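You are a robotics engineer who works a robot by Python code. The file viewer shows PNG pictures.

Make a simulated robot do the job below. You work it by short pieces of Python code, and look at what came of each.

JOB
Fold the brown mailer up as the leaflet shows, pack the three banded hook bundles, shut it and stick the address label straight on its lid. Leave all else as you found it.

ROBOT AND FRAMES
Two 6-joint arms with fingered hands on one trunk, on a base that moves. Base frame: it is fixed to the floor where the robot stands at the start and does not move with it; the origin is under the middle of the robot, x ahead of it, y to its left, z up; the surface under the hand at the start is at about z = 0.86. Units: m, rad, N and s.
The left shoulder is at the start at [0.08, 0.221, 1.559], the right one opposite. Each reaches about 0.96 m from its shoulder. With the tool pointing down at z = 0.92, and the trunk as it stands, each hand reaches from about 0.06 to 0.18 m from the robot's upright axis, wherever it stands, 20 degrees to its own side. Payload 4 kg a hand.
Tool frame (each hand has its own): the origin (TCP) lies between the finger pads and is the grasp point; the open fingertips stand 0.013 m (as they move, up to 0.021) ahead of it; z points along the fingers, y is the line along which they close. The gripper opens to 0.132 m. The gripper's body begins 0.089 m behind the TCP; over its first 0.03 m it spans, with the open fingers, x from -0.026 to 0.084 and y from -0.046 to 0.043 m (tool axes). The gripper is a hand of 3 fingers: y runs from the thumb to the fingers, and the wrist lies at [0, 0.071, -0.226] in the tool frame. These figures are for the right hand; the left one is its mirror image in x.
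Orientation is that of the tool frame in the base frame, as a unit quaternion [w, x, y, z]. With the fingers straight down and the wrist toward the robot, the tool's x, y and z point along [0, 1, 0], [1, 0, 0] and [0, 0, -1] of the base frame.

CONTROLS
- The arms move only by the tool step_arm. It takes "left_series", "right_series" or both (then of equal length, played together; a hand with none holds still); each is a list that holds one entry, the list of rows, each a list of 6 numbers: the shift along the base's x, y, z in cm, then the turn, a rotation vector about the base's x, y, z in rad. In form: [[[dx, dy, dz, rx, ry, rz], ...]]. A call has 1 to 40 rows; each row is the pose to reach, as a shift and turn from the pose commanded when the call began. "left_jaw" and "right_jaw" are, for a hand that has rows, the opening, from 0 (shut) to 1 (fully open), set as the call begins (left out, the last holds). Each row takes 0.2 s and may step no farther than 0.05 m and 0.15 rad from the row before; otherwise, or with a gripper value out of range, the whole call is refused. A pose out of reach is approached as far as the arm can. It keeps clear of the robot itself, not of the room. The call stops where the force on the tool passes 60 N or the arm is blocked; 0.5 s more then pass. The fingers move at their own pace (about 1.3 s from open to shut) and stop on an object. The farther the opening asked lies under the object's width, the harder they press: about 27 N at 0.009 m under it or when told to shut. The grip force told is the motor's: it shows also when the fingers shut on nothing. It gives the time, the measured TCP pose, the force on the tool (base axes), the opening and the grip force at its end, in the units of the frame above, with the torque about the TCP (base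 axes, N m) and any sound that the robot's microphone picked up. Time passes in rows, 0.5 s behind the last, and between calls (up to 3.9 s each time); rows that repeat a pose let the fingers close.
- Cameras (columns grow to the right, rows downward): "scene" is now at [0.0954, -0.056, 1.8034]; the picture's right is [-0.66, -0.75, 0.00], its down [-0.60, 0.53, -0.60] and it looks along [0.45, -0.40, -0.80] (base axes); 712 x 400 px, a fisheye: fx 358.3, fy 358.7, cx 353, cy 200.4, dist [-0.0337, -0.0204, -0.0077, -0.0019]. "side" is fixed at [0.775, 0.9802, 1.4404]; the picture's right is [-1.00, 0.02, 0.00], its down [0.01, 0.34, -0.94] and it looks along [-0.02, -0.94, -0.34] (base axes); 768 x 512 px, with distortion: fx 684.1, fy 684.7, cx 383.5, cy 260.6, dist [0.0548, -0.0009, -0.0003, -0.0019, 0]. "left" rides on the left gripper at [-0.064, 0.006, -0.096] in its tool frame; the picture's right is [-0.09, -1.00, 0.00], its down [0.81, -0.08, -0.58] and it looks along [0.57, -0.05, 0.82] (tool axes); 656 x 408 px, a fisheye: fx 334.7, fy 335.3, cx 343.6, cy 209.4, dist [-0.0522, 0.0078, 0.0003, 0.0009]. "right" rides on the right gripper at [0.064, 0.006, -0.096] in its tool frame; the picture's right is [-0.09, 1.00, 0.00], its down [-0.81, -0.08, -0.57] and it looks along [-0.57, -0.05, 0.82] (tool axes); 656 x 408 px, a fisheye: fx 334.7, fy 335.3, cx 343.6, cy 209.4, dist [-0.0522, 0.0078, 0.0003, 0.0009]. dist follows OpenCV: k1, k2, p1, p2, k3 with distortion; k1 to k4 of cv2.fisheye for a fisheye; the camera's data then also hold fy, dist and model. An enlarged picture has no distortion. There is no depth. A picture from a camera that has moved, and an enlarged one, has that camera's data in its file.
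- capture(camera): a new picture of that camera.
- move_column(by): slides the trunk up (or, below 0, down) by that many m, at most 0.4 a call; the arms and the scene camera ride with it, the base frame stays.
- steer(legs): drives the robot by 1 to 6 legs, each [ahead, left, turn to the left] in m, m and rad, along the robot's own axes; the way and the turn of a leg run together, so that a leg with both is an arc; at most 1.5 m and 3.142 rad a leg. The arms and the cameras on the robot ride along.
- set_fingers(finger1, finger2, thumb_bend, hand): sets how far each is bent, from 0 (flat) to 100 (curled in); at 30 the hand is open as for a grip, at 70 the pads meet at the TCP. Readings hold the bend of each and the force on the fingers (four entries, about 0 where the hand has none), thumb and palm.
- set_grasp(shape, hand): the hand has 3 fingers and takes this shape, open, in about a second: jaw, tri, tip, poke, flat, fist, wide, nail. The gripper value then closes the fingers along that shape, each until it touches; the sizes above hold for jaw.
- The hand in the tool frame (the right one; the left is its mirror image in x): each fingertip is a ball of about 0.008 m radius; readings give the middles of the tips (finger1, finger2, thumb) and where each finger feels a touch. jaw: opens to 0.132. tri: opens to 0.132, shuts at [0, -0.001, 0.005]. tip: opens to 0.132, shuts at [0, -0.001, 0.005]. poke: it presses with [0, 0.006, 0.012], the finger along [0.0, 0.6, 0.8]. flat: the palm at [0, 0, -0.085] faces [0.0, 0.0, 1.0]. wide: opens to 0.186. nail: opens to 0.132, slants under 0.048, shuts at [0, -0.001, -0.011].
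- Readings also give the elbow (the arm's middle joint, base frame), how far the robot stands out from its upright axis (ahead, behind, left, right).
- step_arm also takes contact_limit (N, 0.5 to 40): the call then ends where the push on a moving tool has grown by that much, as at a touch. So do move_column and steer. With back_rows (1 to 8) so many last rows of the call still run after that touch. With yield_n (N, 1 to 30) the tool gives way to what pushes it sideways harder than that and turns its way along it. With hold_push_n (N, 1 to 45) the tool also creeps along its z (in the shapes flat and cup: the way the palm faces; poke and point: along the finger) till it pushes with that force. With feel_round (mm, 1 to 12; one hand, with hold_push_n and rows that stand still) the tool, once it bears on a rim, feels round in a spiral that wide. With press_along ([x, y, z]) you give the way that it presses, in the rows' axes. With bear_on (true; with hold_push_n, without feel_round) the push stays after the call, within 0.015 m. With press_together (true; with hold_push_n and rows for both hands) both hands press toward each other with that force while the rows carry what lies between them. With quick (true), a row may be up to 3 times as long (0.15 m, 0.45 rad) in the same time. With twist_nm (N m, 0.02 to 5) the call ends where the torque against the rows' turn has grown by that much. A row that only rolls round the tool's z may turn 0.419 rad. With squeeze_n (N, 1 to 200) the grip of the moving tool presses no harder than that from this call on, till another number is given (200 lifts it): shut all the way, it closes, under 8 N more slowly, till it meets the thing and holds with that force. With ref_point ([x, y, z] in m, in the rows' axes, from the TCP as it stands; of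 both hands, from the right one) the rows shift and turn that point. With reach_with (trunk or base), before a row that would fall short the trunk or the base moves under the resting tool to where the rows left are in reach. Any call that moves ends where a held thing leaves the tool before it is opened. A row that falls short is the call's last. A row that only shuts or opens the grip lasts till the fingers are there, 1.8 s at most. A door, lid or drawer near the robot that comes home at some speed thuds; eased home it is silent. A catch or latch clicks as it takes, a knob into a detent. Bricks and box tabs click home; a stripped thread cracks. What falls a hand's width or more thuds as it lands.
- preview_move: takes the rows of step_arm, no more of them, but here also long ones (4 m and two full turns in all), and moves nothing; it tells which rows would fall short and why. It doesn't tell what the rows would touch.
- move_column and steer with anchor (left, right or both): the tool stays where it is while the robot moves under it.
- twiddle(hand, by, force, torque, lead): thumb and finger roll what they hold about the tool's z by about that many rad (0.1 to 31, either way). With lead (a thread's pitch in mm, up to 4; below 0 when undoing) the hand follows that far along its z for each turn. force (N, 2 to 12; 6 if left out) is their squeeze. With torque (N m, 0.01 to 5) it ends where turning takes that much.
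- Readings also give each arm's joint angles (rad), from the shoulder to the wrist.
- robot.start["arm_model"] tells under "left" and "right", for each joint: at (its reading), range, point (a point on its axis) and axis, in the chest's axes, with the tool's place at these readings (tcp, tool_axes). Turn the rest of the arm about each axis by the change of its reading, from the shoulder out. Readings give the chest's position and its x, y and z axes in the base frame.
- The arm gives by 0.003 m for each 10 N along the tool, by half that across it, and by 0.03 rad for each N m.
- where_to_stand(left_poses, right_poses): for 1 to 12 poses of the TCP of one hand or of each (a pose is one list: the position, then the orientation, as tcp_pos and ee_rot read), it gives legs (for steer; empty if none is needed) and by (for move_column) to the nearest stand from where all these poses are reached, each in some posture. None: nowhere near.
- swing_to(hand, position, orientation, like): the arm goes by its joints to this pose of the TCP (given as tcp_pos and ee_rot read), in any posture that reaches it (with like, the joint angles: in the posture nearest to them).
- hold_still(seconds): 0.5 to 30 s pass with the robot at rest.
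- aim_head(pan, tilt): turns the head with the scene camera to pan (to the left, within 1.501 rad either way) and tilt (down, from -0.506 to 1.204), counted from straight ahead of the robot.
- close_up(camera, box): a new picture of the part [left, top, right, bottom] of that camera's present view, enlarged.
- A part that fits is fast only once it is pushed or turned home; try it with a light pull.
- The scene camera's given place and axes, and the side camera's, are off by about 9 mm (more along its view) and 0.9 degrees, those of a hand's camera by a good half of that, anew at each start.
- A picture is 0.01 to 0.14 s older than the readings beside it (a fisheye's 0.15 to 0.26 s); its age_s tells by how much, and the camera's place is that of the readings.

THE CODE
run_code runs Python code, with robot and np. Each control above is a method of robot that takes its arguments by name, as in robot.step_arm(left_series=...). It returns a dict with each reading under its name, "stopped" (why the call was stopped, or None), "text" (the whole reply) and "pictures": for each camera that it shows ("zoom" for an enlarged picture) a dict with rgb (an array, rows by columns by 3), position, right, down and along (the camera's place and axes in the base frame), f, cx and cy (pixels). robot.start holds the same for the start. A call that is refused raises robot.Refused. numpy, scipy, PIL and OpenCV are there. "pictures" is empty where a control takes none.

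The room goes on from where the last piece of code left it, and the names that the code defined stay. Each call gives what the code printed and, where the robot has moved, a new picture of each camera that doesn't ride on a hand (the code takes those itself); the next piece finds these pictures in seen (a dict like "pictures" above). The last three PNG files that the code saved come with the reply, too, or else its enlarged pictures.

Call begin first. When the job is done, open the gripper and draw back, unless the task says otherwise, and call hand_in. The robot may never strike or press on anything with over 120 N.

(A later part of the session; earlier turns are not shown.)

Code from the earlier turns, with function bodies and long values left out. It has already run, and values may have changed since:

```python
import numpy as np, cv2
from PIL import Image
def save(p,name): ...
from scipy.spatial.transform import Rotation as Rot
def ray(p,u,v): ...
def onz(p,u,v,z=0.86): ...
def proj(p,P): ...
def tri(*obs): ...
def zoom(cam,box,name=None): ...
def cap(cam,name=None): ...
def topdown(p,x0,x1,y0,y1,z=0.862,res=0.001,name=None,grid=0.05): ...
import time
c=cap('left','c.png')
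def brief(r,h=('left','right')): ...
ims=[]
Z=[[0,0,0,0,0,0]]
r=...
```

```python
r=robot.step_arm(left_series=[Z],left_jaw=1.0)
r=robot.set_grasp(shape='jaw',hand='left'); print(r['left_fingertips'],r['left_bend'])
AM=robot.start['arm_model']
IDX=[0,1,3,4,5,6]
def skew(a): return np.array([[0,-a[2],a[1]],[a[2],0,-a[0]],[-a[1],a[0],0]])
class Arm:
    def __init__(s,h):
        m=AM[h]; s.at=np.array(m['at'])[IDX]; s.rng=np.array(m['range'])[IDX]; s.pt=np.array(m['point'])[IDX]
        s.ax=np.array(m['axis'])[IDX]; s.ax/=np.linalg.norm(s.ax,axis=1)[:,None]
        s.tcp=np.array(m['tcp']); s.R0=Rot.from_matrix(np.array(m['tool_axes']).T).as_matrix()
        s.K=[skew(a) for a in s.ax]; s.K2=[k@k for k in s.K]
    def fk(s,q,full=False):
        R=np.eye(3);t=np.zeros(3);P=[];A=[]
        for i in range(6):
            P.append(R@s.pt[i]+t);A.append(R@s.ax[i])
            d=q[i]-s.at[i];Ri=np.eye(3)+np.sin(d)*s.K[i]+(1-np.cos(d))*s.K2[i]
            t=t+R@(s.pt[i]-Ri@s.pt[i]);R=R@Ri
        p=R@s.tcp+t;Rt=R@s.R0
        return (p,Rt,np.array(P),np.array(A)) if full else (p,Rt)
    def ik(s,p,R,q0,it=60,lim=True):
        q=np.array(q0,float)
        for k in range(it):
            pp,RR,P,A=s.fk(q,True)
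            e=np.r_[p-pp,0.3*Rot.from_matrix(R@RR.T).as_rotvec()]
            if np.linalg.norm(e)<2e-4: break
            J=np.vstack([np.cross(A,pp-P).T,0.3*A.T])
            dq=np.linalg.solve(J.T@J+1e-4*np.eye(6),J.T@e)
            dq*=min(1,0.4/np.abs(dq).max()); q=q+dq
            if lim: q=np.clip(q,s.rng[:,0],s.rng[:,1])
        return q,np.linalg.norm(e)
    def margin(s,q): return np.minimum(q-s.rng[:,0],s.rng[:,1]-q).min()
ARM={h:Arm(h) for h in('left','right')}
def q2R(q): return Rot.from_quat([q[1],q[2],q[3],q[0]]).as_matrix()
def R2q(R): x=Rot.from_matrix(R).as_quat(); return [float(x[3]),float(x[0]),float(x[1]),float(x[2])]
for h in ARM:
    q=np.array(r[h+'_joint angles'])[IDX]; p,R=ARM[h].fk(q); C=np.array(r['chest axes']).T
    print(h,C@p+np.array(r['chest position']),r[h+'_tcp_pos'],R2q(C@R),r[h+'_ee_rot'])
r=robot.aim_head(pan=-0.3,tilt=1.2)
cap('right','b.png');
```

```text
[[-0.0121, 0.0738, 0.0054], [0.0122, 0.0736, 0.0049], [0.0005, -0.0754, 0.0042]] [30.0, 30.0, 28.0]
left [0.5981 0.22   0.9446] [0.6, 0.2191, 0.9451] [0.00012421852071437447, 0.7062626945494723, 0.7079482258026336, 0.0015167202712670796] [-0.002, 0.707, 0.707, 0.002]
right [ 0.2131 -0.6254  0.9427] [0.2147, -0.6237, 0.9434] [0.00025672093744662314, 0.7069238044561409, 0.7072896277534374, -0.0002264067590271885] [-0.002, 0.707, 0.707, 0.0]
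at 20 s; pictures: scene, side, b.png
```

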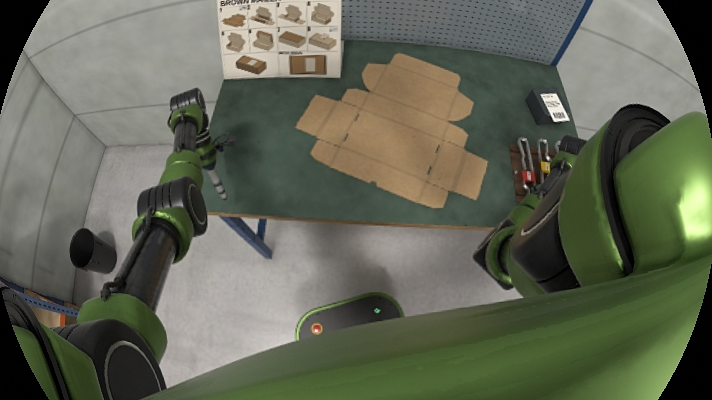

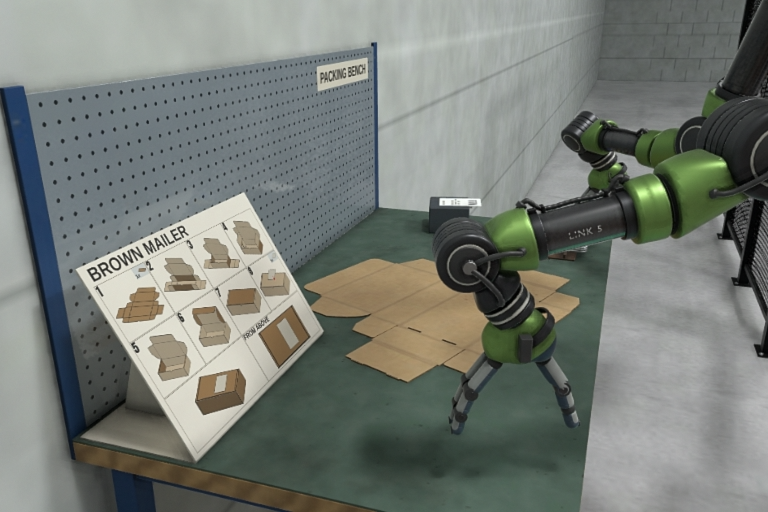

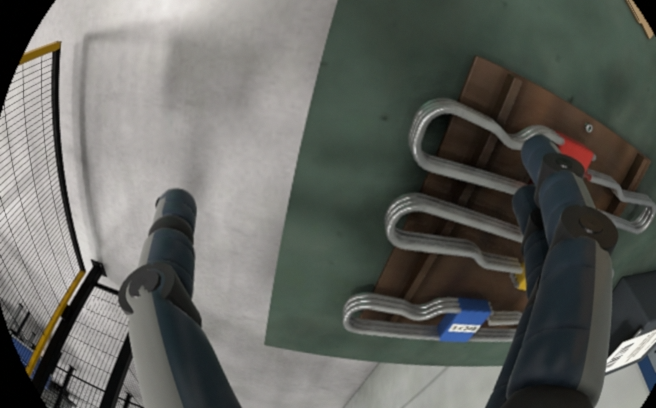

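```python
def Rz(a): return Rot.from_euler('z',a,degrees=True).as_matrix()
def Rx(a): return Rot.from_euler('x',a,degrees=True).as_matrix()
def Ry(a): return Rot.from_euler('y',a,degrees=True).as_matrix()
RD=np.array([[0,1,0],[1,0,0],[0,0,-1.]]).T
def ori(yaw,pitch=0,roll=0):
    # yaw: heading of tool y (thumb->fingers). pitch>0: tool z leans toward tool +y. roll>0: tool z leans toward tool +x
    return Rz(yaw)@RD@Rx(-pitch)@Ry(roll)
SEEDS=[[0,0.5,1.0,a,b,c] for a,b,c in [(0,-1.5,0),(0,-1,2.5),(0,-1,-2.5),(1,-1.3,-2),(-1,-1.3,2),(1,-1.3,1),(-1,-1.3,-1),(2.5,1.3,0),(-2.5,1.3,0),(0,0.6,2.8),(0,0.6,-2.8),(2,1.3,2),(-2,1.3,-2)]]
def iksols(h,p,R):
    out=[]
    for s in SEEDS:
        q,e=ARM[h].ik(np.array(p),R,s,it=40)
        if e<1e-3 and not any(np.abs(q-o).max()<0.05 for o in out): out.append(q)
    return out
t=time.time()
for zc in [1.558,1.40]:
  print('chest',zc)
  for d,y in [(0.3,0.1),(0.4,0.1),(0.5,0.1),(0.6,0.1),(0.7,0.1),(0.5,0.3),(0.5,-0.1)]:
    s=''
    for yaw in range(-180,180,30):
        so=[q for q in iksols('left',[d,y,0.88-zc],ori(yaw)) if q[4]<0.3]
        s+=' %5s'%('%.2f'%max(ARM['left'].margin(q) for q in so) if so else '-')
    print(d,y,s)
print(time.time()-t)
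```

```text
chest 1.558
0.3 0.1   0.69  0.73  0.38  0.10     -     -     -  0.08  0.35  0.70  0.69     -
0.4 0.1   0.48  0.84  0.49  0.20     -     -     -  0.05  0.30  0.62  0.90  0.15
0.5 0.1   0.33  0.93  0.60  0.32  0.12  0.02  0.02  0.13  0.34  0.63  0.95  0.27
0.6 0.1   0.26  0.96  0.76  0.34     -     -     -     -  0.18  0.73  0.94  0.37
0.7 0.1      -     -     -     -     -     -     -     -     -     -     -     -
0.5 0.3   0.17  0.42  0.89  0.56  0.28  0.08     -  0.01  0.13  0.35  0.65  0.89
0.5 -0.1   0.86  0.81  0.54     -     -     -     -     -  0.67  0.94  0.52  0.09
chest 1.4
0.3 0.1   0.23  0.29  0.03     -     -     -     -     -     -  0.30  0.24     -
0.4 0.1   0.30  0.47  0.14     -     -     -     -     -     -  0.27  0.44  0.07
0.5 0.1   0.19  0.54  0.25     -     -     -     -     -     -  0.27  0.56  0.15
0.6 0.1   0.13  0.65  0.37  0.09     -     -     -     -  0.06  0.34  0.62  0.21
0.7 0.1   0.11  0.73  0.57  0.40     -     -     -     -     -  0.51  0.76  0.29
0.5 0.3   0.08  0.26  0.51  0.20     -     -     -     -     -     -  0.30  0.59
0.5 -0.1   0.60  0.42  0.14     -     -     -     -  0.00  0.27  0.56  0.33  0.01
29.23526692390442
at 20 s; pictures: none, as the robot has not moved
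```

```python
S={'r':None}; CMD={}
def upd(r): S['r']=r; return r
def pose(h,r=None):
    r=r or S['r']; return np.array(r[h+'_tcp_pos'],float),q2R(r[h+'_ee_rot'])
def sync(h): CMD[h]=pose(h)
def joints(h): return np.array(S['r'][h+'_joint angles'])[IDX]
def tochest(p,R):
    r=S['r']; C=Rot.from_matrix(np.array(r['chest axes']).T).as_matrix()
    return C.T@(np.array(p)-np.array(r['chest position'])),C.T@R
def notes(r):
    keys=('time:','_tcp_pos','_ee_rot','_force:','_ft_torque','_opening','_shape','_bend','finger forces','_fingertips','_joint angles','_elbow','trunk travel','robot x, y','stands out','chest ','head pan','joints allow')
    for l in r['text'].split('\n'):
        if not any(k in l for k in keys): print('  >',l)
def swing(h,p,R,pick=None):
    pc,Rc=tochest(p,R); so=[q for q in iksols(h,pc,Rc)]
    if not so: print('no IK'); return None
    so.sort(key=pick or (lambda q:-(ARM[h].margin(q))+(2 if q[4]>0.2 else 0)))
    q=so[0]; like=[q[0],q[1],0,q[2],q[3],q[4],q[5]]
    r=upd(robot.swing_to(hand=h,position=[float(x) for x in p],orientation=R2q(R),like=[float(x) for x in like])); notes(r)
    CMD[h]=(np.array(p,float),R); print(h,'q',joints(h),'err',pose(h)[0]-p)
    return r
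upd(r)
print(notes(r))
r=swing('left',np.array([0.40,0.25,1.06]),ori(-120))
r=swing('right',np.array([0.36,-0.33,1.06]),ori(120))
brief(r); print(r['stands out'])
```

```text
None
left q [-0.11  -0.216  2.197 -0.632 -1.641 -2.142] err [-0.0005 -0.0004 -0.0008]
right q [ 0.197 -0.319  2.281 -0.504 -1.473 -2.367] err [ 0.0009  0.0004 -0.0007]
left p [0.4004 0.2511 1.0604] q [ 0.001  0.966 -0.258 -0.001] F [0.1, 0.3, 0.5] T [0.03, -0.01, -0.02] op 0.132 g 0.0 ff [0.0, 0.0, 0.0, 0.0, 0.0, 0.0]
right p [ 0.3609 -0.3296  1.0593] q [ 0.    -0.258  0.966  0.001] F [0.1, -0.7, -0.1] T [0.02, 0.01, 0.0] op 0.1321 g 0.1 ff [0.0, 0.0, 0.0, 0.1, 0.0, 0.1]
[0.451, 0.29, 0.331, 0.409]
at 27 s; pictures: scene, side
```

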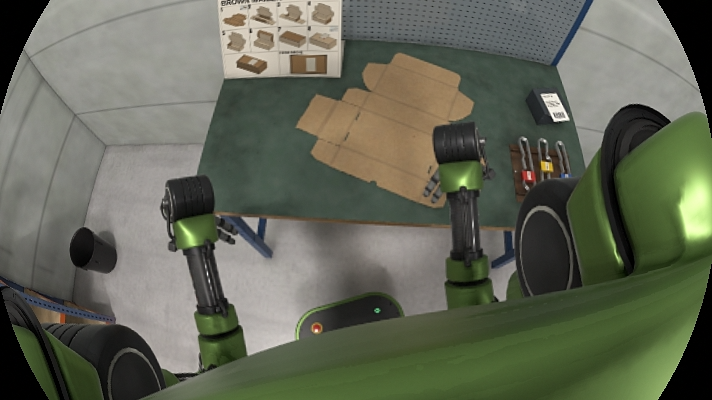

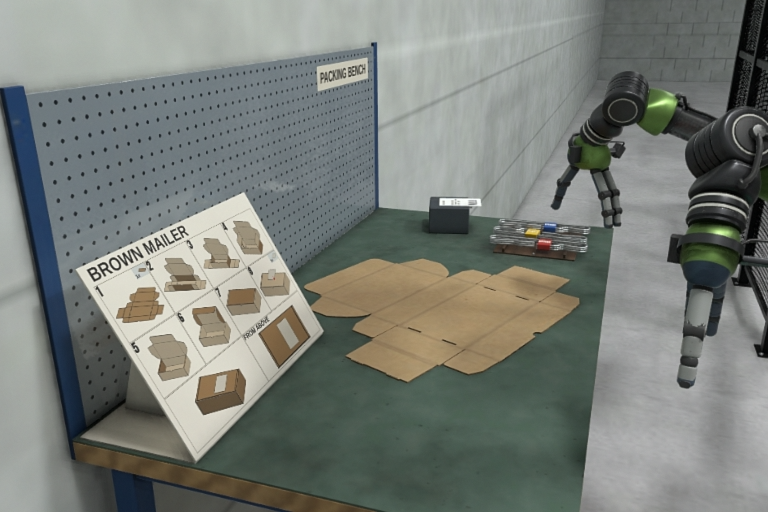

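```python
REF=dict(seen)
for uv in [(585,5),(572,50),(590,62),(655,90),(620,70)]:
    o,d=ray(c,*uv); print(uv,o,d,'at y=0:',o+d*(-o[1]/d[1]),'at z=.86',o+d*((0.86-o[2])/d[2]),'z=.3',o+d*((0.3-o[2])/d[2]))
r=swing('left',np.array([0.42,0.25,1.10]),ori(-170,0,0)); cap('left','a.png');
```

```text
(585, 5) [0.6059 0.1571 1.0391] [-0.6209 -0.1804 -0.7628] at y=0: [0.0653 0.     0.3749] at z=.86 [0.4601 0.1147 0.86  ] z=.3 [ 0.0043 -0.0177  0.3   ]
(572, 50) [0.6059 0.1571 1.0391] [-0.6199 -0.0366 -0.7839] at y=0: [-2.0537  0.     -2.3243] at z=.86 [0.4643 0.1487 0.86  ] z=.3 [0.0214 0.1226 0.3   ]
(590, 62) [0.6059 0.1571 1.0391] [-0.6658 -0.0246 -0.7457] at y=0: [-3.6485  0.     -3.7263] at z=.86 [0.446  0.1512 0.86  ] z=.3 [-0.0539  0.1327  0.3   ]
(655, 90) [0.6059 0.1571 1.0391] [-0.806  -0.0384 -0.5906] at y=0: [-2.6906  0.     -1.3765] at z=.86 [0.3615 0.1455 0.86  ] z=.3 [-0.4028  0.109   0.3   ]
(620, 70) [0.6059 0.1571 1.0391] [-0.7315 -0.0417 -0.6806] at y=0: [-2.1519  0.     -1.5267] at z=.86 [0.4134 0.1461 0.86  ] z=.3 [-0.1885  0.1118  0.3   ]
no IK
at 27 s; pictures: a.png
```

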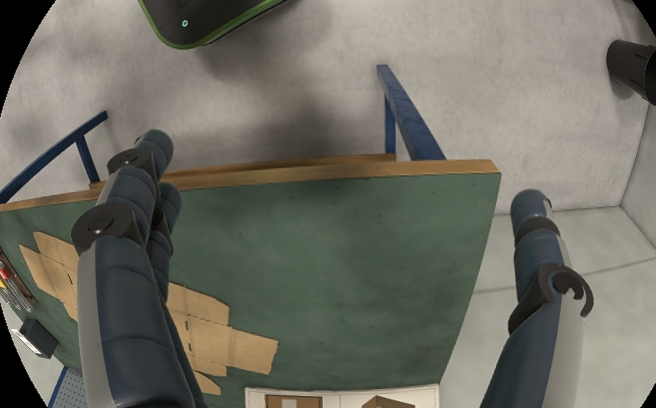

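```python
r=upd(robot.steer(legs=[[0,0,-0.728],[0.19*0.7466-0.045*0.665,0.19*0.665+0.045*0.7466,0]])); notes(r)
print(r['robot x, y, heading'],r['chest position'],r['stands out'])
r=upd(robot.aim_head(pan=0,tilt=1.05)); brief(r); sync('left'); sync('right')
```

```text
[0.1889, 0.0451, -0.715] [0.1905, 0.0472, 1.5591] [0.45, 0.29, 0.33, 0.41]
left p [ 0.656  -0.0229  1.061 ] q [-0.001  0.816 -0.578 -0.001] F [0.2, 0.5, -0.8] T [0.01, -0.02, -0.03] op 0.132 g 0.1 ff [0.0, 0.0, 0.0, 0.1, 0.1, 0.0]
right p [ 0.2468 -0.437   1.0594] q [0.    0.094 0.996 0.003] F [-0.2, 1.0, -0.3] T [0.0, 0.0, 0.02] op 0.1321 g 0.1 ff [0.0, 0.0, 0.0, 0.0, 0.1, 0.0]
at 32 s; pictures: scene, side
```

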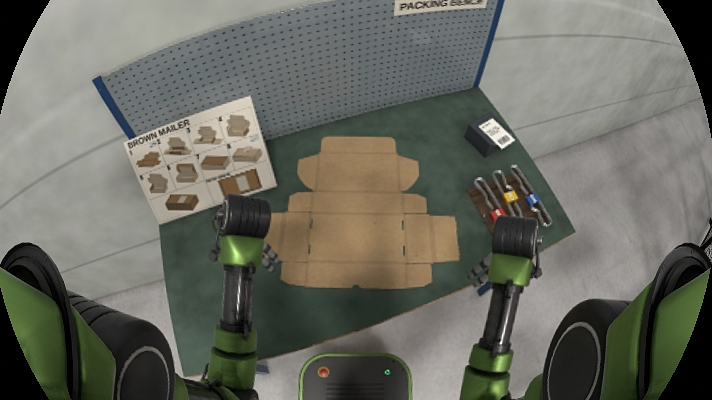

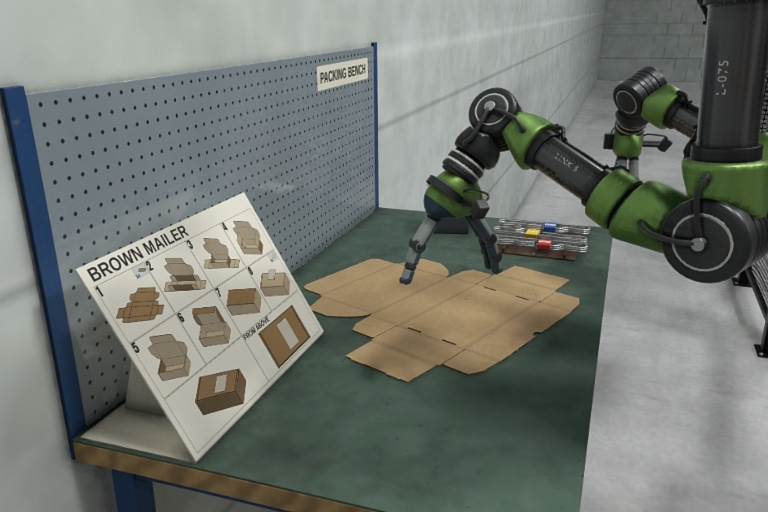

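```python
def interp(a,b,step=0.025,rstep=0.1,n=None):
    (p0,R0),(p1,R1)=a,b
    rv=Rot.from_matrix(R1@R0.T).as_rotvec()
    if n is None: n=max(1,int(np.ceil(np.linalg.norm(p1-p0)/step-1e-6)),int(np.ceil(np.linalg.norm(rv)/rstep-1e-6)))
    return [(p0+(p1-p0)*k/n,Rot.from_rotvec(rv*k/n).as_matrix()@R0) for k in range(1,n+1)]
def chk(h,ps,q=None,verbose=True):
    q=joints(h) if q is None else q; worst=9; big=0
    for i,(p,R) in enumerate(ps):
        pc,Rc=tochest(p,R); q2,e=ARM[h].ik(pc,Rc,q)
        if e>1.5e-3:
            if verbose: print('IK FAIL',h,'row',i,'of',len(ps),'e %.4f'%e,q2)
            return False,q2,-1
        big=max(big,np.abs(q2-q).max()); q=q2; worst=min(worst,ARM[h].margin(q))
    if verbose and big>0.6: print('big joint step',h,big)
    return True,q,worst
def play(L=None,R=None,lj=None,rj=None,check=True,**kw):
    P={k:list(v) for k,v in (('left',L),('right',R)) if v}
    n=max(len(v) for v in P.values())
    for h in P:
        P[h]+= [P[h][-1]]*(n-len(P[h]))
        if check and not chk(h,P[h])[0]: raise RuntimeError('ik')
    for i in range(0,n,40):
        a=dict(kw)
        for h in P:
            p0,R0=CMD[h]
            a[h+'_series']=[[[float(x) for x in np.r_[(p-p0)*100,Rot.from_matrix(Rr@R0.T).as_rotvec()]] for p,Rr in P[h][i:i+40]]]
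            j=lj if h=='left' else rj
            if j is not None and i==0: a[h+'_jaw']=float(j)
        r=upd(robot.step_arm(**a)); notes(r)
        bad=r['stopped'] or 'out of reach' in r['text']
        for h in P:
            if bad or 'hold_push_n' in kw or 'yield_n' in kw: sync(h)
            else: CMD[h]=P[h][i:i+40][-1]
        if bad: print('STOP',r['stopped']); break
    return r
def path(h,wps,step=0.025,rstep=0.1,start=None):
    cur=start or CMD[h]; out=[]
    for w in wps:
        w=(np.array(w[0],float),cur[1] if w[1] is None else w[1]); out+=interp(cur,w,step,rstep); cur=w
    return out
def go(h,*wps,step=0.025,rstep=0.1,jaw=None,**kw):
    ps=path(h,wps,step,rstep)
    return play(L=ps,lj=jaw,**kw) if h=='left' else play(R=ps,rj=jaw,**kw)
def fix(h):
    # free air only: remove the offset between believed command and measured pose
    t=CMD[h]; sync(h); return go(h,t)
def jaw(h,j,n=1,**kw):
    ps=[CMD[h]]*n
    return play(L=ps,lj=j,check=False,**kw) if h=='left' else play(R=ps,rj=j,check=False,**kw)
BOX=dict(c=np.array([0.5727,-0.2957,0.86]),a=-41.5)
def W(x,y,z): return BOX['c']+Rz(BOX['a'])@np.array([x,y,z],float)
def Bx(p): return Rz(BOX['a']).T@(np.array(p)-BOX['c'])
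def O(yaw,pitch=0,roll=0): return Rz(BOX['a'])@ori(yaw,pitch,roll)
def st(h=('left','right')):
    r=S['r']
    if isinstance(h,str): h=(h,)
    for s in h:
        p,R=pose(s); print(s,'B',Bx(p),'cmd-meas',Rz(BOX['a']).T@(CMD[s][0]-p),'F_B',(Rz(BOX['a']).T@np.array(r[s+'_force'])).round(1),'op',r[s+'_opening'],'g',r[s+'_grip_force'],'ff',r[s+'_finger forces'])
def tips(h):
    p,R=pose(h); return np.array([Bx(p+R@np.array(t)) for t in S['r'][h+'_fingertips']])
CAL=[]
def calshot(h):
    upd(robot.hold_still(seconds=0.5)); p=cap(h); p['tool']=pose(h); p['cam']=h; CAL.append(p); return p
st()
go('left',(W(-0.08,0.13,0.17),O(-90))); calshot('left')
go('left',(W(0.0,0.10,0.14),O(-150))); calshot('left')
go('left',(W(-0.05,0.22,0.13),O(-110,20,0))); calshot('left')
go('left',(W(-0.1,0.33,0.2),O(-110)))
Image.fromarray(np.vstack([p['rgb'] for p in CAL]).astype(np.uint8)).save('a.png'); st()
```

```text
left B [-0.1184  0.2595  0.201 ] cmd-meas [0. 0. 0.] F_B [-0.2  0.5 -0.8] op 0.132 g 0.1 ff [0.0, 0.0, 0.0, 0.1, 0.1, 0.0]
right B [-0.1505 -0.3218  0.1994] cmd-meas [0. 0. 0.] F_B [-0.8  0.6 -0.3] op 0.1321 g 0.1 ff [0.0, 0.0, 0.0, 0.0, 0.1, 0.0]
IK FAIL left row 4 of 6 e 0.0063 [-0.4093  0.007   1.897  -0.749  -2.0071 -1.5599]
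Traceback (most recent call last):
  File "code13", line 66, in <module>
    go('left',(W(-0.08,0.13,0.17),O(-90))); calshot('left')
    ~~^^^^^^^^^^^^^^^^^^^^^^^^^^^^^^^^^^^^
  File "code13", line 44, in go
    return play(L=ps,lj=jaw,**kw) if h=='left' else play(R=ps,rj=jaw,**kw)
           ~~~~^^^^^^^^^^^^^^^^^^
  File "code13", line 22, in play
    if check and not chk(h,P[h])[0]: raise RuntimeError('ik')
                                     ^^^^^^^^^^^^^^^^^^^^^^^^
RuntimeError: ik
at 32 s; pictures: none, as the robot has not moved
```

```python
go('left',(W(-0.08,0.13,0.17),O(-125))); calshot('left')
go('left',(W(0.0,0.10,0.13),O(-160))); calshot('left')
go('left',(W(-0.05,0.22,0.10),O(-110,-20,0))); calshot('left')
go('left',(W(-0.1,0.33,0.2),O(-130)))
Image.fromarray(np.vstack([p['rgb'] for p in CAL]).astype(np.uint8)).save('a.png'); st()
```

```text
left B [-0.0987  0.3316  0.197 ] cmd-meas [-0.0013 -0.0016  0.003 ] F_B [ 0.   0.3 -0.4] op 0.132 g 0.0 ff [0.0, 0.0, 0.0, 0.0, 0.1, 0.0]
right B [-0.1508 -0.3218  0.1988] cmd-meas [0.0004 0.     0.0006] F_B [-0.1 -0.8 -0.4] op 0.1321 g 0.1 ff [0.0, 0.0, 0.0, 0.0, 0.0, 0.0]
at 42 s; pictures: scene, side, a.png
```

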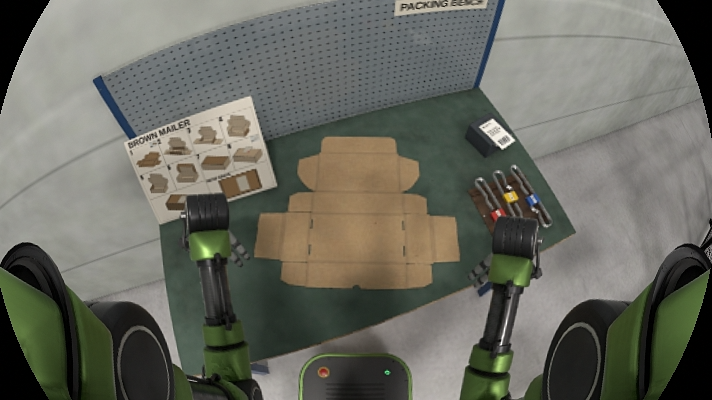

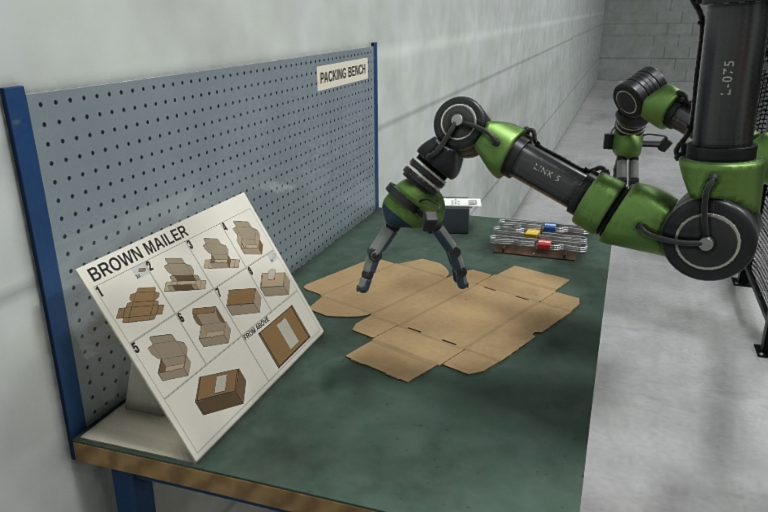

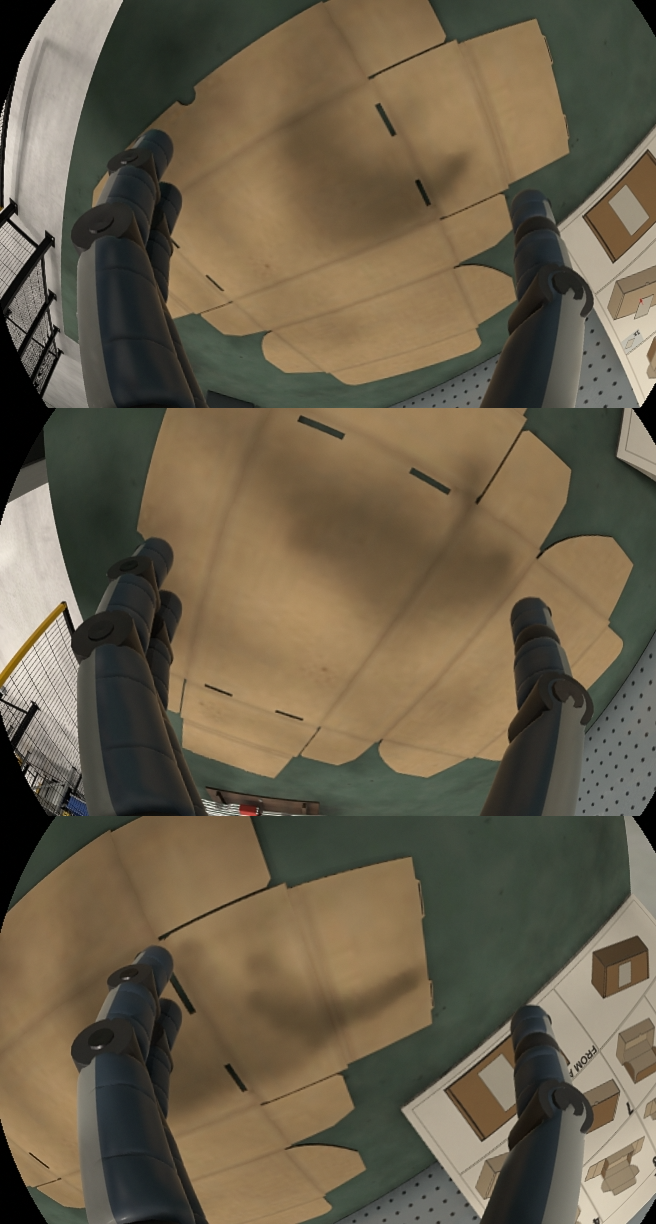

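```python
go('right',(W(-0.08,-0.13,0.17),O(125))); calshot('right')
go('right',(W(0.0,-0.10,0.13),O(160))); calshot('right')
go('right',(W(-0.05,-0.22,0.10),O(110,-20,0))); calshot('right')
go('right',(W(-0.1,-0.12,0.10),O(100,-20,0))); calshot('right')
go('right',(W(-0.12,-0.33,0.2),O(130)))
upd(robot.hold_still(seconds=0.5))
Image.fromarray(np.vstack([np.hstack([p['rgb'] for p in CAL[3:5]]),np.hstack([p['rgb'] for p in CAL[5:7]])]).astype(np.uint8)).save('a.png'); st()
zs=zoom('scene',[245,110,470,310],'b.png'); zd=zoom('side',[295,235,590,395],'c.png')
```

```text
left B [-0.0985  0.3312  0.1969] cmd-meas [-0.0015 -0.0012  0.0031] F_B [-0.4 -0.6  0.2] op 0.132 g 0.0 ff [0.1, 0.0, 0.0, 0.0, 0.1, 0.0]
right B [-0.1188 -0.3294  0.1995] cmd-meas [-0.0012 -0.0006  0.0005] F_B [-0.4 -0.6 -0.5] op 0.1321 g 0.0 ff [0.0, 0.0, 0.1, 0.0, 0.0, 0.0]
at 55 s; pictures: scene, side, a.png, b.png, c.png
```

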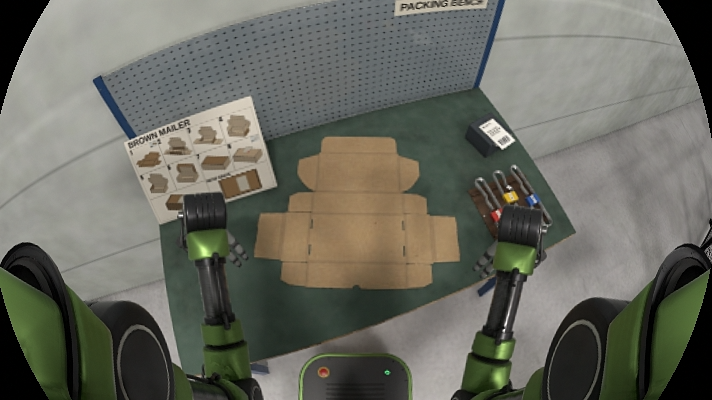

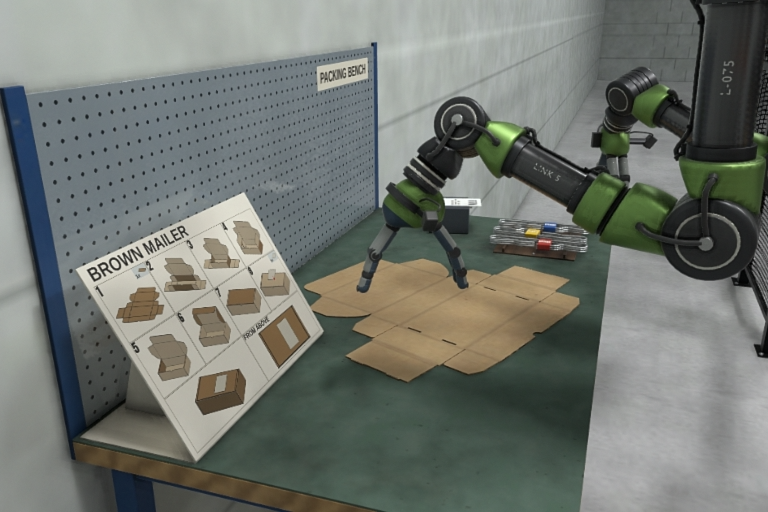

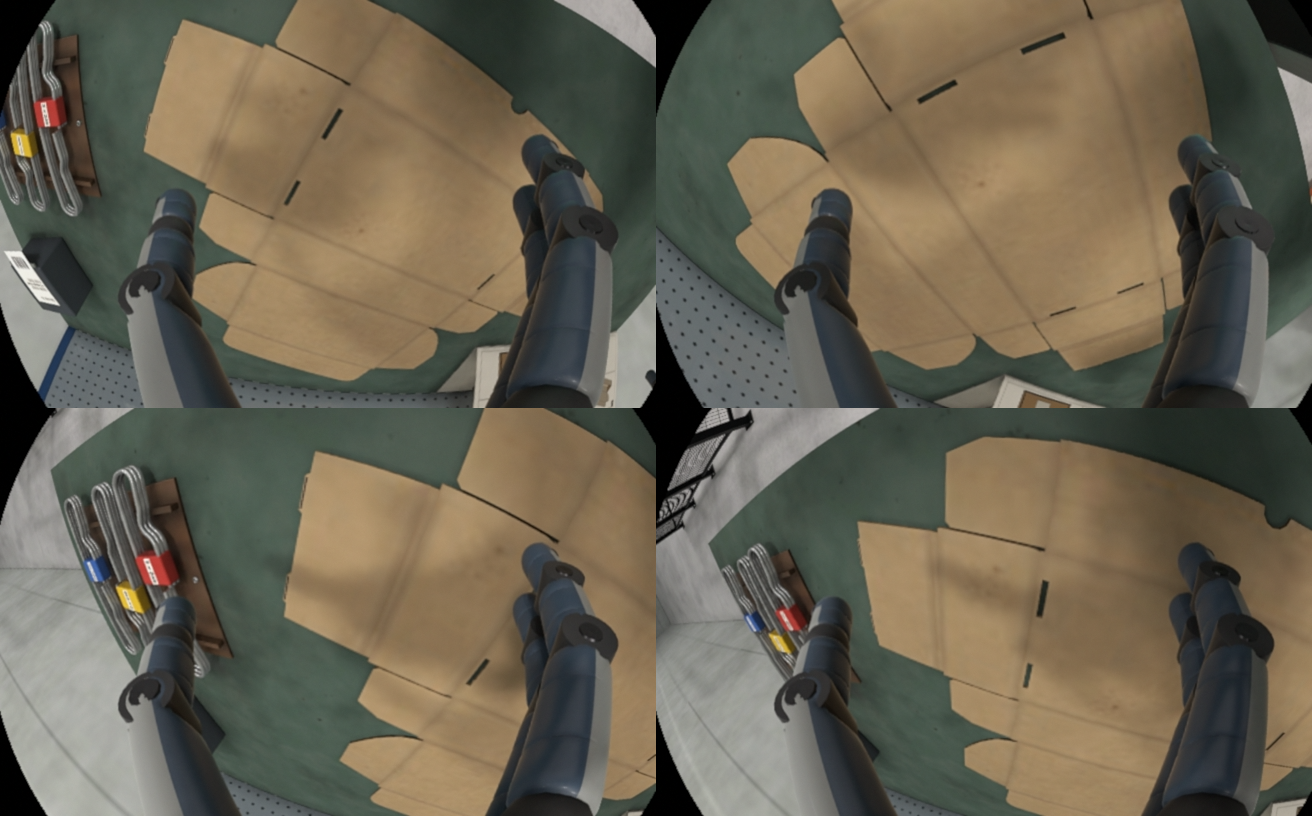

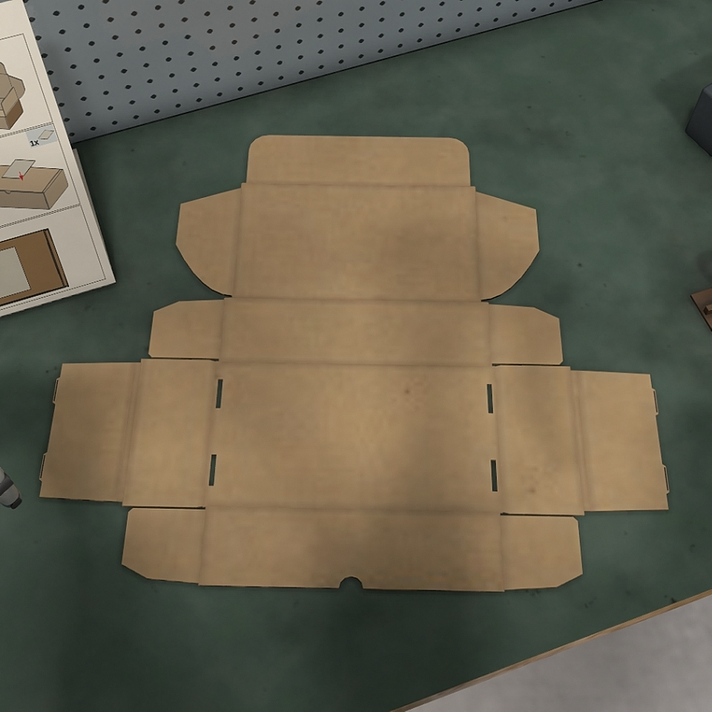

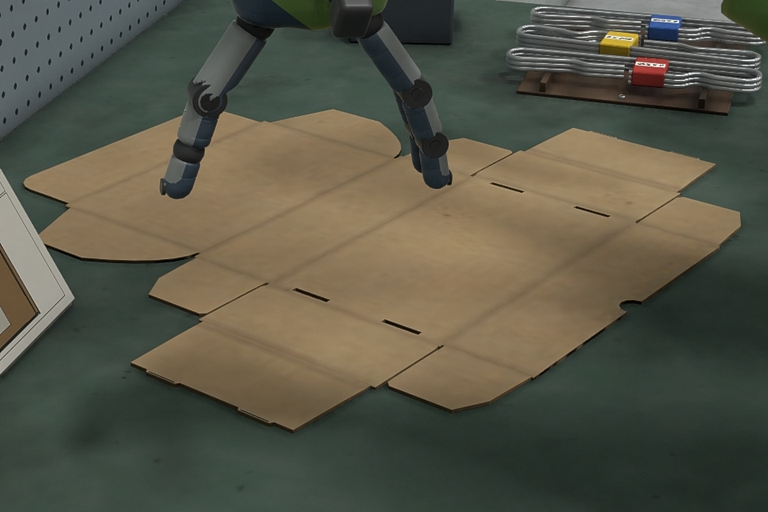

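```python
def touch(h,d,lim=2.0,step=0.003,**kw):
    p,R=CMD[h]; return go(h,(p+Rz(BOX['a'])@np.array(d,float),R),step=step,contact_limit=lim,**kw)
go('left',(W(-0.17,0.27,0.05),O(-130)),jaw=0.0); fix('left')
r=touch('left',[0,0,-0.05]); st('left'); print(tips('left')); print(r['text'])
r=upd(robot.hold_still(seconds=0.6)); st('left')
go('left',(W(-0.17,0.27,0.05),None),(W(-0.0,0.08,0.04),None)); fix('left')
r=touch('left',[0,0,-0.04]); st('left'); print(tips('left'))
r=upd(robot.hold_still(seconds=0.6)); st('left')
go('left',(W(-0.0,0.08,0.05),None));
```

```text
> stopped in row 15 (left hand): the force on the tool changed by as much as was asked; the commanded pose now lies on the row's line, as far along as the tool got
STOP stopped in row 15 (left hand): the force on the tool changed by as much as was asked; the commanded pose now lies on the row's line, as far along as the tool got
left B [-0.1697  0.2675  0.0129] cmd-meas [0. 0. 0.] F_B [0.3 0.4 0.1] op 0.0 g 26.7 ff [0.0, 0.0, 0.0, 0.1, 0.1, 0.0]
[[-0.1804  0.2731  0.0087]
 [-0.1619  0.2581  0.0091]
 [-0.1699  0.2677  0.0119]]
time: 61.9
left_tcp_pos: [0.6229, 0.0171, 0.8729]
left_ee_rot: [0.002, 0.759, -0.652, -0.003]
left_force: [0.5, 0.1, 0.1]
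left_ft_torque: [-0.04, 0.0, 0.0]
left_opening: 0.0
left_grip_force: 26.7
left_shape: jaw
left_bend: [72.0, 73.0, 71.0]
left_finger forces: [0.0, 0.0, 0.0, 0.1, 0.1, 0.0]
left_fingertips: [[-0.0118, 0.0026, 0.0042], [0.012, 0.0022, 0.0038], [-0.0003, 0.0, 0.001]]
left_joint angles: [-0.068, -0.387, 0.0, 1.784, -0.641, -1.038, -1.977]
left_elbow: [0.3191, 0.2392, 1.1973]
right_tcp_pos: [0.2654, -0.4635, 1.0595]
right_ee_rot: [0.0, 0.011, 1.0, -0.002]
right_force: [-0.3, 0.6, -0.4]
right_ft_torque: [-0.01, 0.0, 0.01]
right_opening: 0.1321
right_grip_force: 0.0
right_shape: jaw
right_bend: [30.0, 30.0, 30.0]
right_finger forces: [0.0, 0.0, 0.1, 0.0, 0.1, 0.0]
right_fingertips: [[0.0117, 0.0741, 0.0047], [-0.012, 0.074, 0.0047], [0.0, -0.0744, 0.0043]]
right_joint angles: [0.232, -0.253, 0.0, 2.229, -0.408, -1.396, -2.539]
right_elbow: [0.071, -0.1266, 1.1859]
left joints allow a turn about the tool's z of: [0.524, -1.571]
trunk travel left (down, up): [-0.811, 0.029]
robot x, y, heading: [0.1888, 0.045, -0.715]
stands out: [0.454, 0.29, 0.32, 0.411]
chest position: [0.1908, 0.0472, 1.5577]
chest axes: [[0.7578, -0.6525, -0.0011], [0.6525, 0.7578, -0.0001], [0.0009, -0.0007, 1.0]]
head pan, tilt: [0.0, 1.051]
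stopped in row 15 (left hand): the force on the tool changed by as much as was asked; the commanded pose now lies on the row's line, as far along as the tool got
left B [-0.1698  0.2675  0.0132] cmd-meas [ 0.0001 -0.     -0.0003] F_B [-0.7 -0.7  0.4] op 0.0 g 26.4 ff [0.0, 0.0, 0.0, 0.1, 0.0, 0.0]
  > stopped in row 10 (left hand): the force on the tool changed by as much as was asked; the commanded pose now lies on the row's line, as far along as the tool got
STOP stopped in row 10 (left hand): the force on the tool changed by as much as was asked; the commanded pose now lies on the row's line, as far along as the tool got
left B [-0.0008  0.0794  0.0163] cmd-meas [0. 0. 0.] F_B [-0.1  0.3  0.3] op 0.0 g 26.9 ff [0.0, 0.1, 0.0, 0.0, 0.0, 0.1]
[[-0.0117  0.0857  0.0126]
 [ 0.0076  0.0703  0.0125]
 [-0.0014  0.0783  0.0159]]
left B [-0.0012  0.0794  0.0164] cmd-meas [ 0.0004 -0.     -0.0001] F_B [-0.1 -0.1  0.1] op 0.0 g 27.0 ff [0.1, 0.1, 0.0, 0.1, 0.1, 0.0]
at 71 s; pictures: scene, side
```

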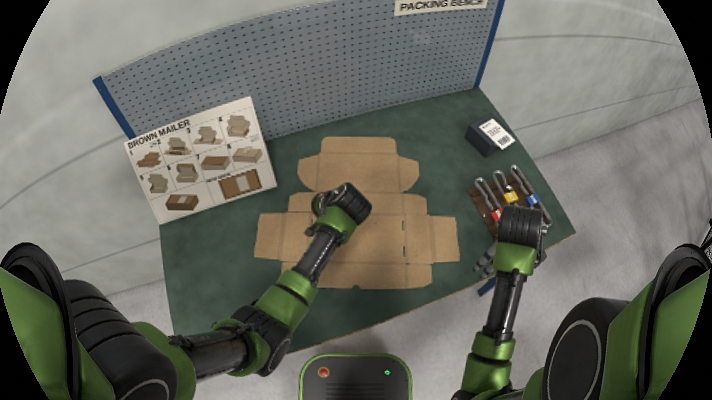

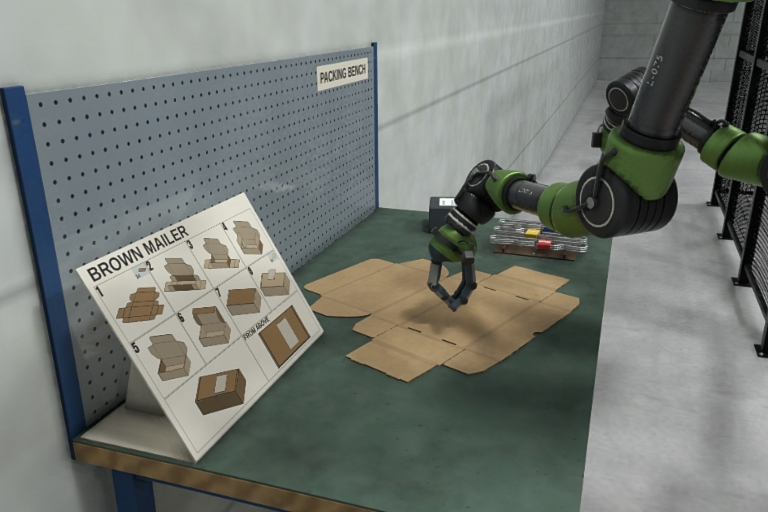

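```python
from scipy.optimize import least_squares
from scipy.spatial import cKDTree
from scipy import ndimage as ndi
def normpts(p,uv):
    f=p['f']; fy=p.get('fy',f); uv=np.asarray(uv,float).reshape(-1,1,2)
    K=np.array([[f,0,p['cx']],[0,fy,p['cy']],[0,0,1.]])
    if p.get('dist') is not None:
        n=cv2.fisheye.undistortPoints(uv,K,np.array(p['dist'],float)) if p.get('model')=='fisheye' else cv2.undistortPoints(uv,K,np.array(p['dist'],float))
        n=n[:,0]
    else: n=(uv[:,0]-[p['cx'],p['cy']])/[f,fy]
    return np.c_[n,np.ones(len(n))]
def camR(p): return np.stack([p['right'],p['down'],p['along']],1).astype(float)
import contourpy
```

```text
Traceback (most recent call last):
  File "code17", line 14, in <module>
    import contourpy
ModuleNotFoundError: No module named 'contourpy'
at 71 s; pictures: none, as the robot has not moved
```

```python
def edges(p,up=3):
    im=np.asarray(p['rgb']).astype(np.float32); im=cv2.GaussianBlur(im,(0,0),0.6)
    im=cv2.resize(im,None,fx=up,fy=up,interpolation=cv2.INTER_CUBIC)
    Rr,G,Bl=im[...,0],im[...,1],im[...,2]
    m0=((Rr-Bl>25)&(Rr>G+8)&(Rr>85)).astype(np.uint8)
    n,lab,stt,_=cv2.connectedComponentsWithStats(m0); k=1+np.argmax(stt[1:,4]); m0=(lab==k)
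    core=cv2.erode(m0.astype(np.uint8),np.ones((4*up+1,4*up+1)))
    w=cv2.GaussianBlur(core.astype(np.float32),(0,0),4*up)+1e-6
    loc=cv2.GaussianBlur(core*Rr,(0,0),4*up)/w
    near=cv2.dilate(m0.astype(np.uint8),np.ones((3*up,3*up)))>0
    m=((Rr>0.5*(loc+55))&near).astype(np.uint8)
    cs,_=cv2.findContours(m,cv2.RETR_LIST,cv2.CHAIN_APPROX_NONE)
    pts=np.vstack([c_[:,0] for c_ in cs if len(c_)>20*up]).astype(float)
    bad=cv2.dilate(((Bl>G+2)|((np.abs(Rr-Bl)<25)&(Rr>100))).astype(np.uint8),np.ones((8*up,8*up)))>0
    x,y=pts[:,0].astype(int),pts[:,1].astype(int)
    ok=(~bad[y,x])&(x>3*up)&(y>3*up)&(x<im.shape[1]-3*up)&(y<im.shape[0]-3*up)
    return (pts[ok]+0.5)/up-0.5
def showpts(p,uv,col=(255,0,0)):
    im=np.asarray(p['rgb']).astype(np.uint8).copy()
    for u,v in uv:
        if 0<=u<im.shape[1]-1 and 0<=v<im.shape[0]-1: im[int(round(v)),int(round(u))]=col
    return im
for p in CAL+[zs,zd]: p['E']=edges(p)
ims=[showpts(p,p['E']) for p in CAL[:6]]
Image.fromarray(np.hstack([np.vstack(ims[:3]),np.vstack(ims[3:])])).save('a.png'); Image.fromarray(showpts(zs,zs['E'])).save('b.png')
```

```text
at 71 s; pictures: a.png, b.png
```

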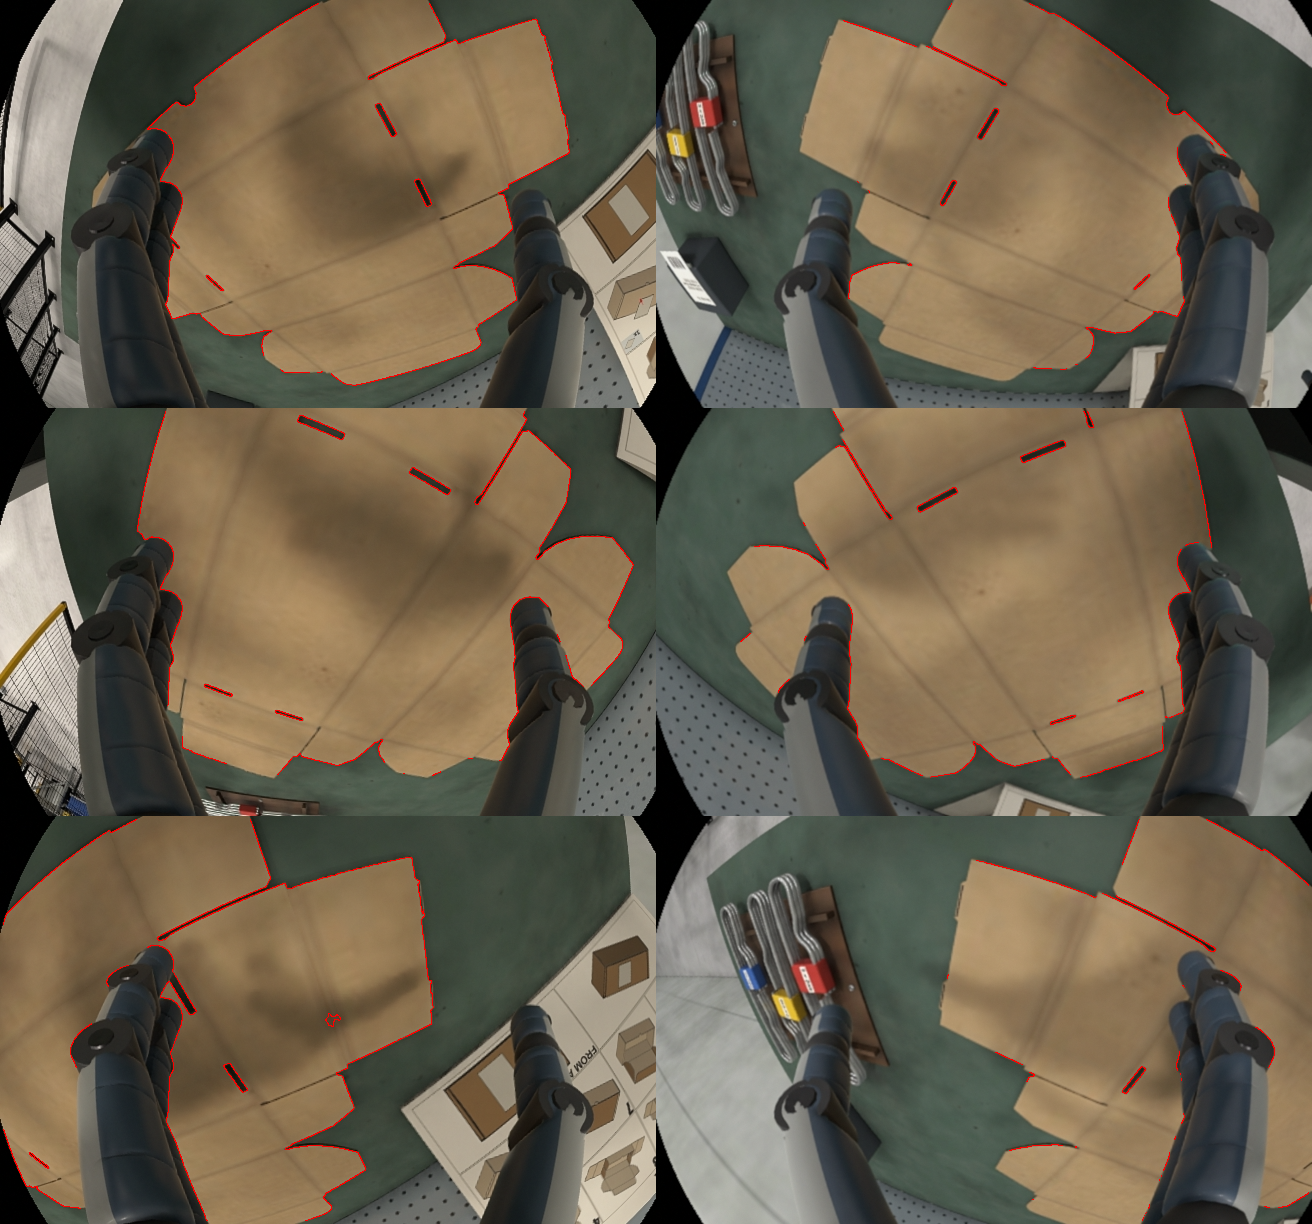

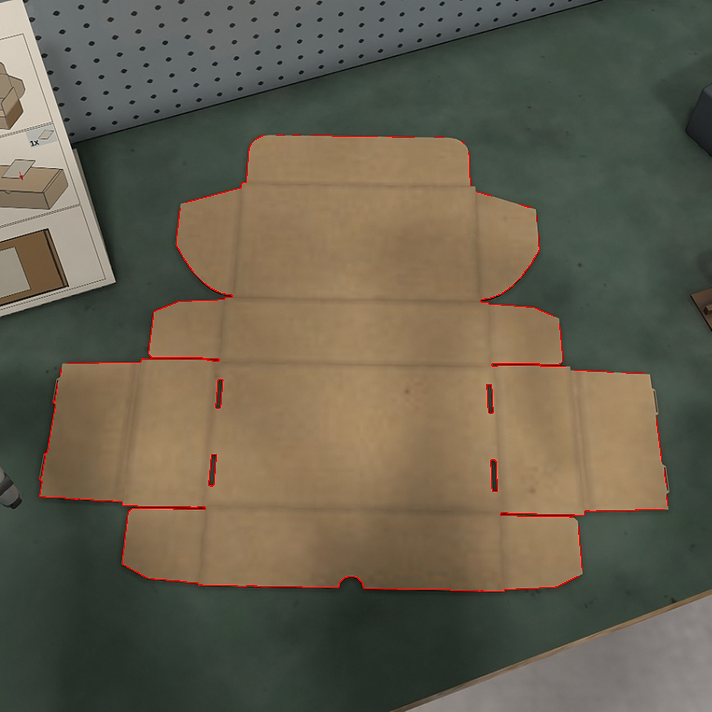

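```python
def edges(p,up=3):
    im=np.asarray(p['rgb']).astype(np.float32); im=cv2.GaussianBlur(im,(0,0),0.6)
    im=cv2.resize(im,None,fx=up,fy=up,interpolation=cv2.INTER_CUBIC)
    Rr,G,Bl=im[...,0],im[...,1],im[...,2]
    m0=((Rr-Bl>25)&(Rr>G+8)&(Rr>85)).astype(np.uint8)
    n,lab,stt,_=cv2.connectedComponentsWithStats(m0); k=1+np.argmax(stt[1:,4]); m0=(lab==k)
    core=cv2.erode(m0.astype(np.uint8),np.ones((4*up+1,4*up+1)))
    w=cv2.GaussianBlur(core.astype(np.float32),(0,0),4*up)+1e-6
    loc=cv2.GaussianBlur(core*Rr,(0,0),4*up)/w
    near=cv2.dilate(m0.astype(np.uint8),np.ones((3*up,3*up)))>0
    m=((Rr>0.5*(loc+55))&near).astype(np.uint8)
    cs,_=cv2.findContours(m,cv2.RETR_LIST,cv2.CHAIN_APPROX_NONE)
    pts=np.vstack([c_[:,0] for c_ in cs if len(c_)>20*up]).astype(float)
    pts=(pts+0.5)/up-0.5; u,v=pts.T; H,Wd=p['rgb'].shape[:2]
    ok=(u>3)&(v>3)&(u<Wd-4)&(v<H-4)
    if p.get('cam')=='left': ok&=~(((u<215)&(u>60)&(v>120))&((u<190)|(v>300)))&~((u>470)&(u<610)&(v>180)&((u>500)|(v>290)))&(u>25)
    if p.get('cam')=='right': ok&=~((u>470)&(u<630)&(v>125)&((u>503)|(v>300)))&~((u>105)&(u<245)&(v>180)&((u<205)|(v>300)))&(u<635)
    return pts[ok]
for p in CAL+[zs,zd]: p['E']=edges(p); p['N']=normpts(p,p['E'])
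ZT=0.8628
def cplane(p,N,d,z=ZT):
    R0=camR(p); R=R0@Rot.from_rotvec(d[3:]).as_matrix(); o=np.array(p['position'])+R0@d[:3]
    D=N@R.T; return (o+D*((z-o[2])/D[:,2])[:,None])[:,:2],((z-o[2])/D[:,2])*np.linalg.norm(D,axis=1)/np.abs(D[:,2]/np.linalg.norm(D,axis=1))
names=['scene','side','left','right']; x=np.zeros(24)
obs=[(p,p['N'][::6],names.index(p['cam'])) for p in CAL]+[(zd,zd['N'][::6],1)]
for it,thr in enumerate([0.025,0.02,0.015,0.01,0.007,0.005,0.004,0.003,0.003,0.003,0.003,0.003]):
    ref,_=cplane(zs,zs['N'],x[:6]); T=cKDTree(ref)
    sm=ndi.uniform_filter1d(ref,9,axis=0); tg=np.gradient(sm,axis=0); tg/=np.linalg.norm(tg,axis=1)[:,None]+1e-12; nr=np.c_[-tg[:,1],tg[:,0]]
    M=[]
    for p,N,k in obs:
        P,rg=cplane(p,N,x[6*k:6*k+6]); dd,ii=T.query(P); ok=dd<thr
        sig=np.sqrt(0.0006**2+(0.5*rg[ok]/p['f'])**2); M.append((p,N[ok],k,ii[ok],sig))
    def res(x,parts=False):
        ref,_=cplane(zs,zs['N'],x[:6]); out=[]
        for p,N,k,ii,sig in M:
            P,_=cplane(p,N,x[6*k:6*k+6]); e=((P-ref[ii])*nr[ii]).sum(1); out.append(e if parts else e/sig/6)
        if parts: return out
        pr=x/np.r_[[.008]*3,[.012]*3,[.015]*3,[.015]*3,[.004]*3,[.007]*3,[.004]*3,[.007]*3]
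        return np.r_[np.concatenate(out),pr]
    x=least_squares(res,x,loss='soft_l1',x_scale=0.005).x
print(x.reshape(4,6)); print([(len(e),round(float(np.sqrt((e**2).mean()))*1000,2)) for e in res(x,True)])
CORR={n:x[6*i:6*i+6].copy() for i,n in enumerate(names)}
def fixcam(p,cam):
    if p.get('fixed'): return p
    d=CORR[cam]; R0=camR(p); R=R0@Rot.from_rotvec(d[3:]).as_matrix(); q=dict(p)
    q['position']=np.array(p['position'])+R0@d[:3]; q['right'],q['down'],q['along']=R[:,0],R[:,1],R[:,2]; q['fixed']=True; return q
print(zs['position'],zs['along'],seen['scene']['position'],seen['scene']['along'])
```

```text
[[-0.0048 -0.0054 -0.0108 -0.0031 -0.0065 -0.0032]
 [-0.007  -0.0022  0.0079  0.0012 -0.0013  0.0054]
 [-0.0003  0.0006  0.0026  0.0014 -0.0026 -0.0095]
 [-0.0032  0.0001 -0.0022 -0.0044 -0.0068  0.0019]]
[(607, 0.69), (600, 0.62), (625, 0.41), (582, 1.19), (616, 0.57), (547, 0.57), (645, 0.71), (1186, 0.33)]
[ 0.2688 -0.0201  1.7939] [ 0.3757 -0.3232 -0.8686] [ 0.2687 -0.021   1.7938] [ 0.3758 -0.3227 -0.8687]
at 71 s; pictures: none, as the robot has not moved
```

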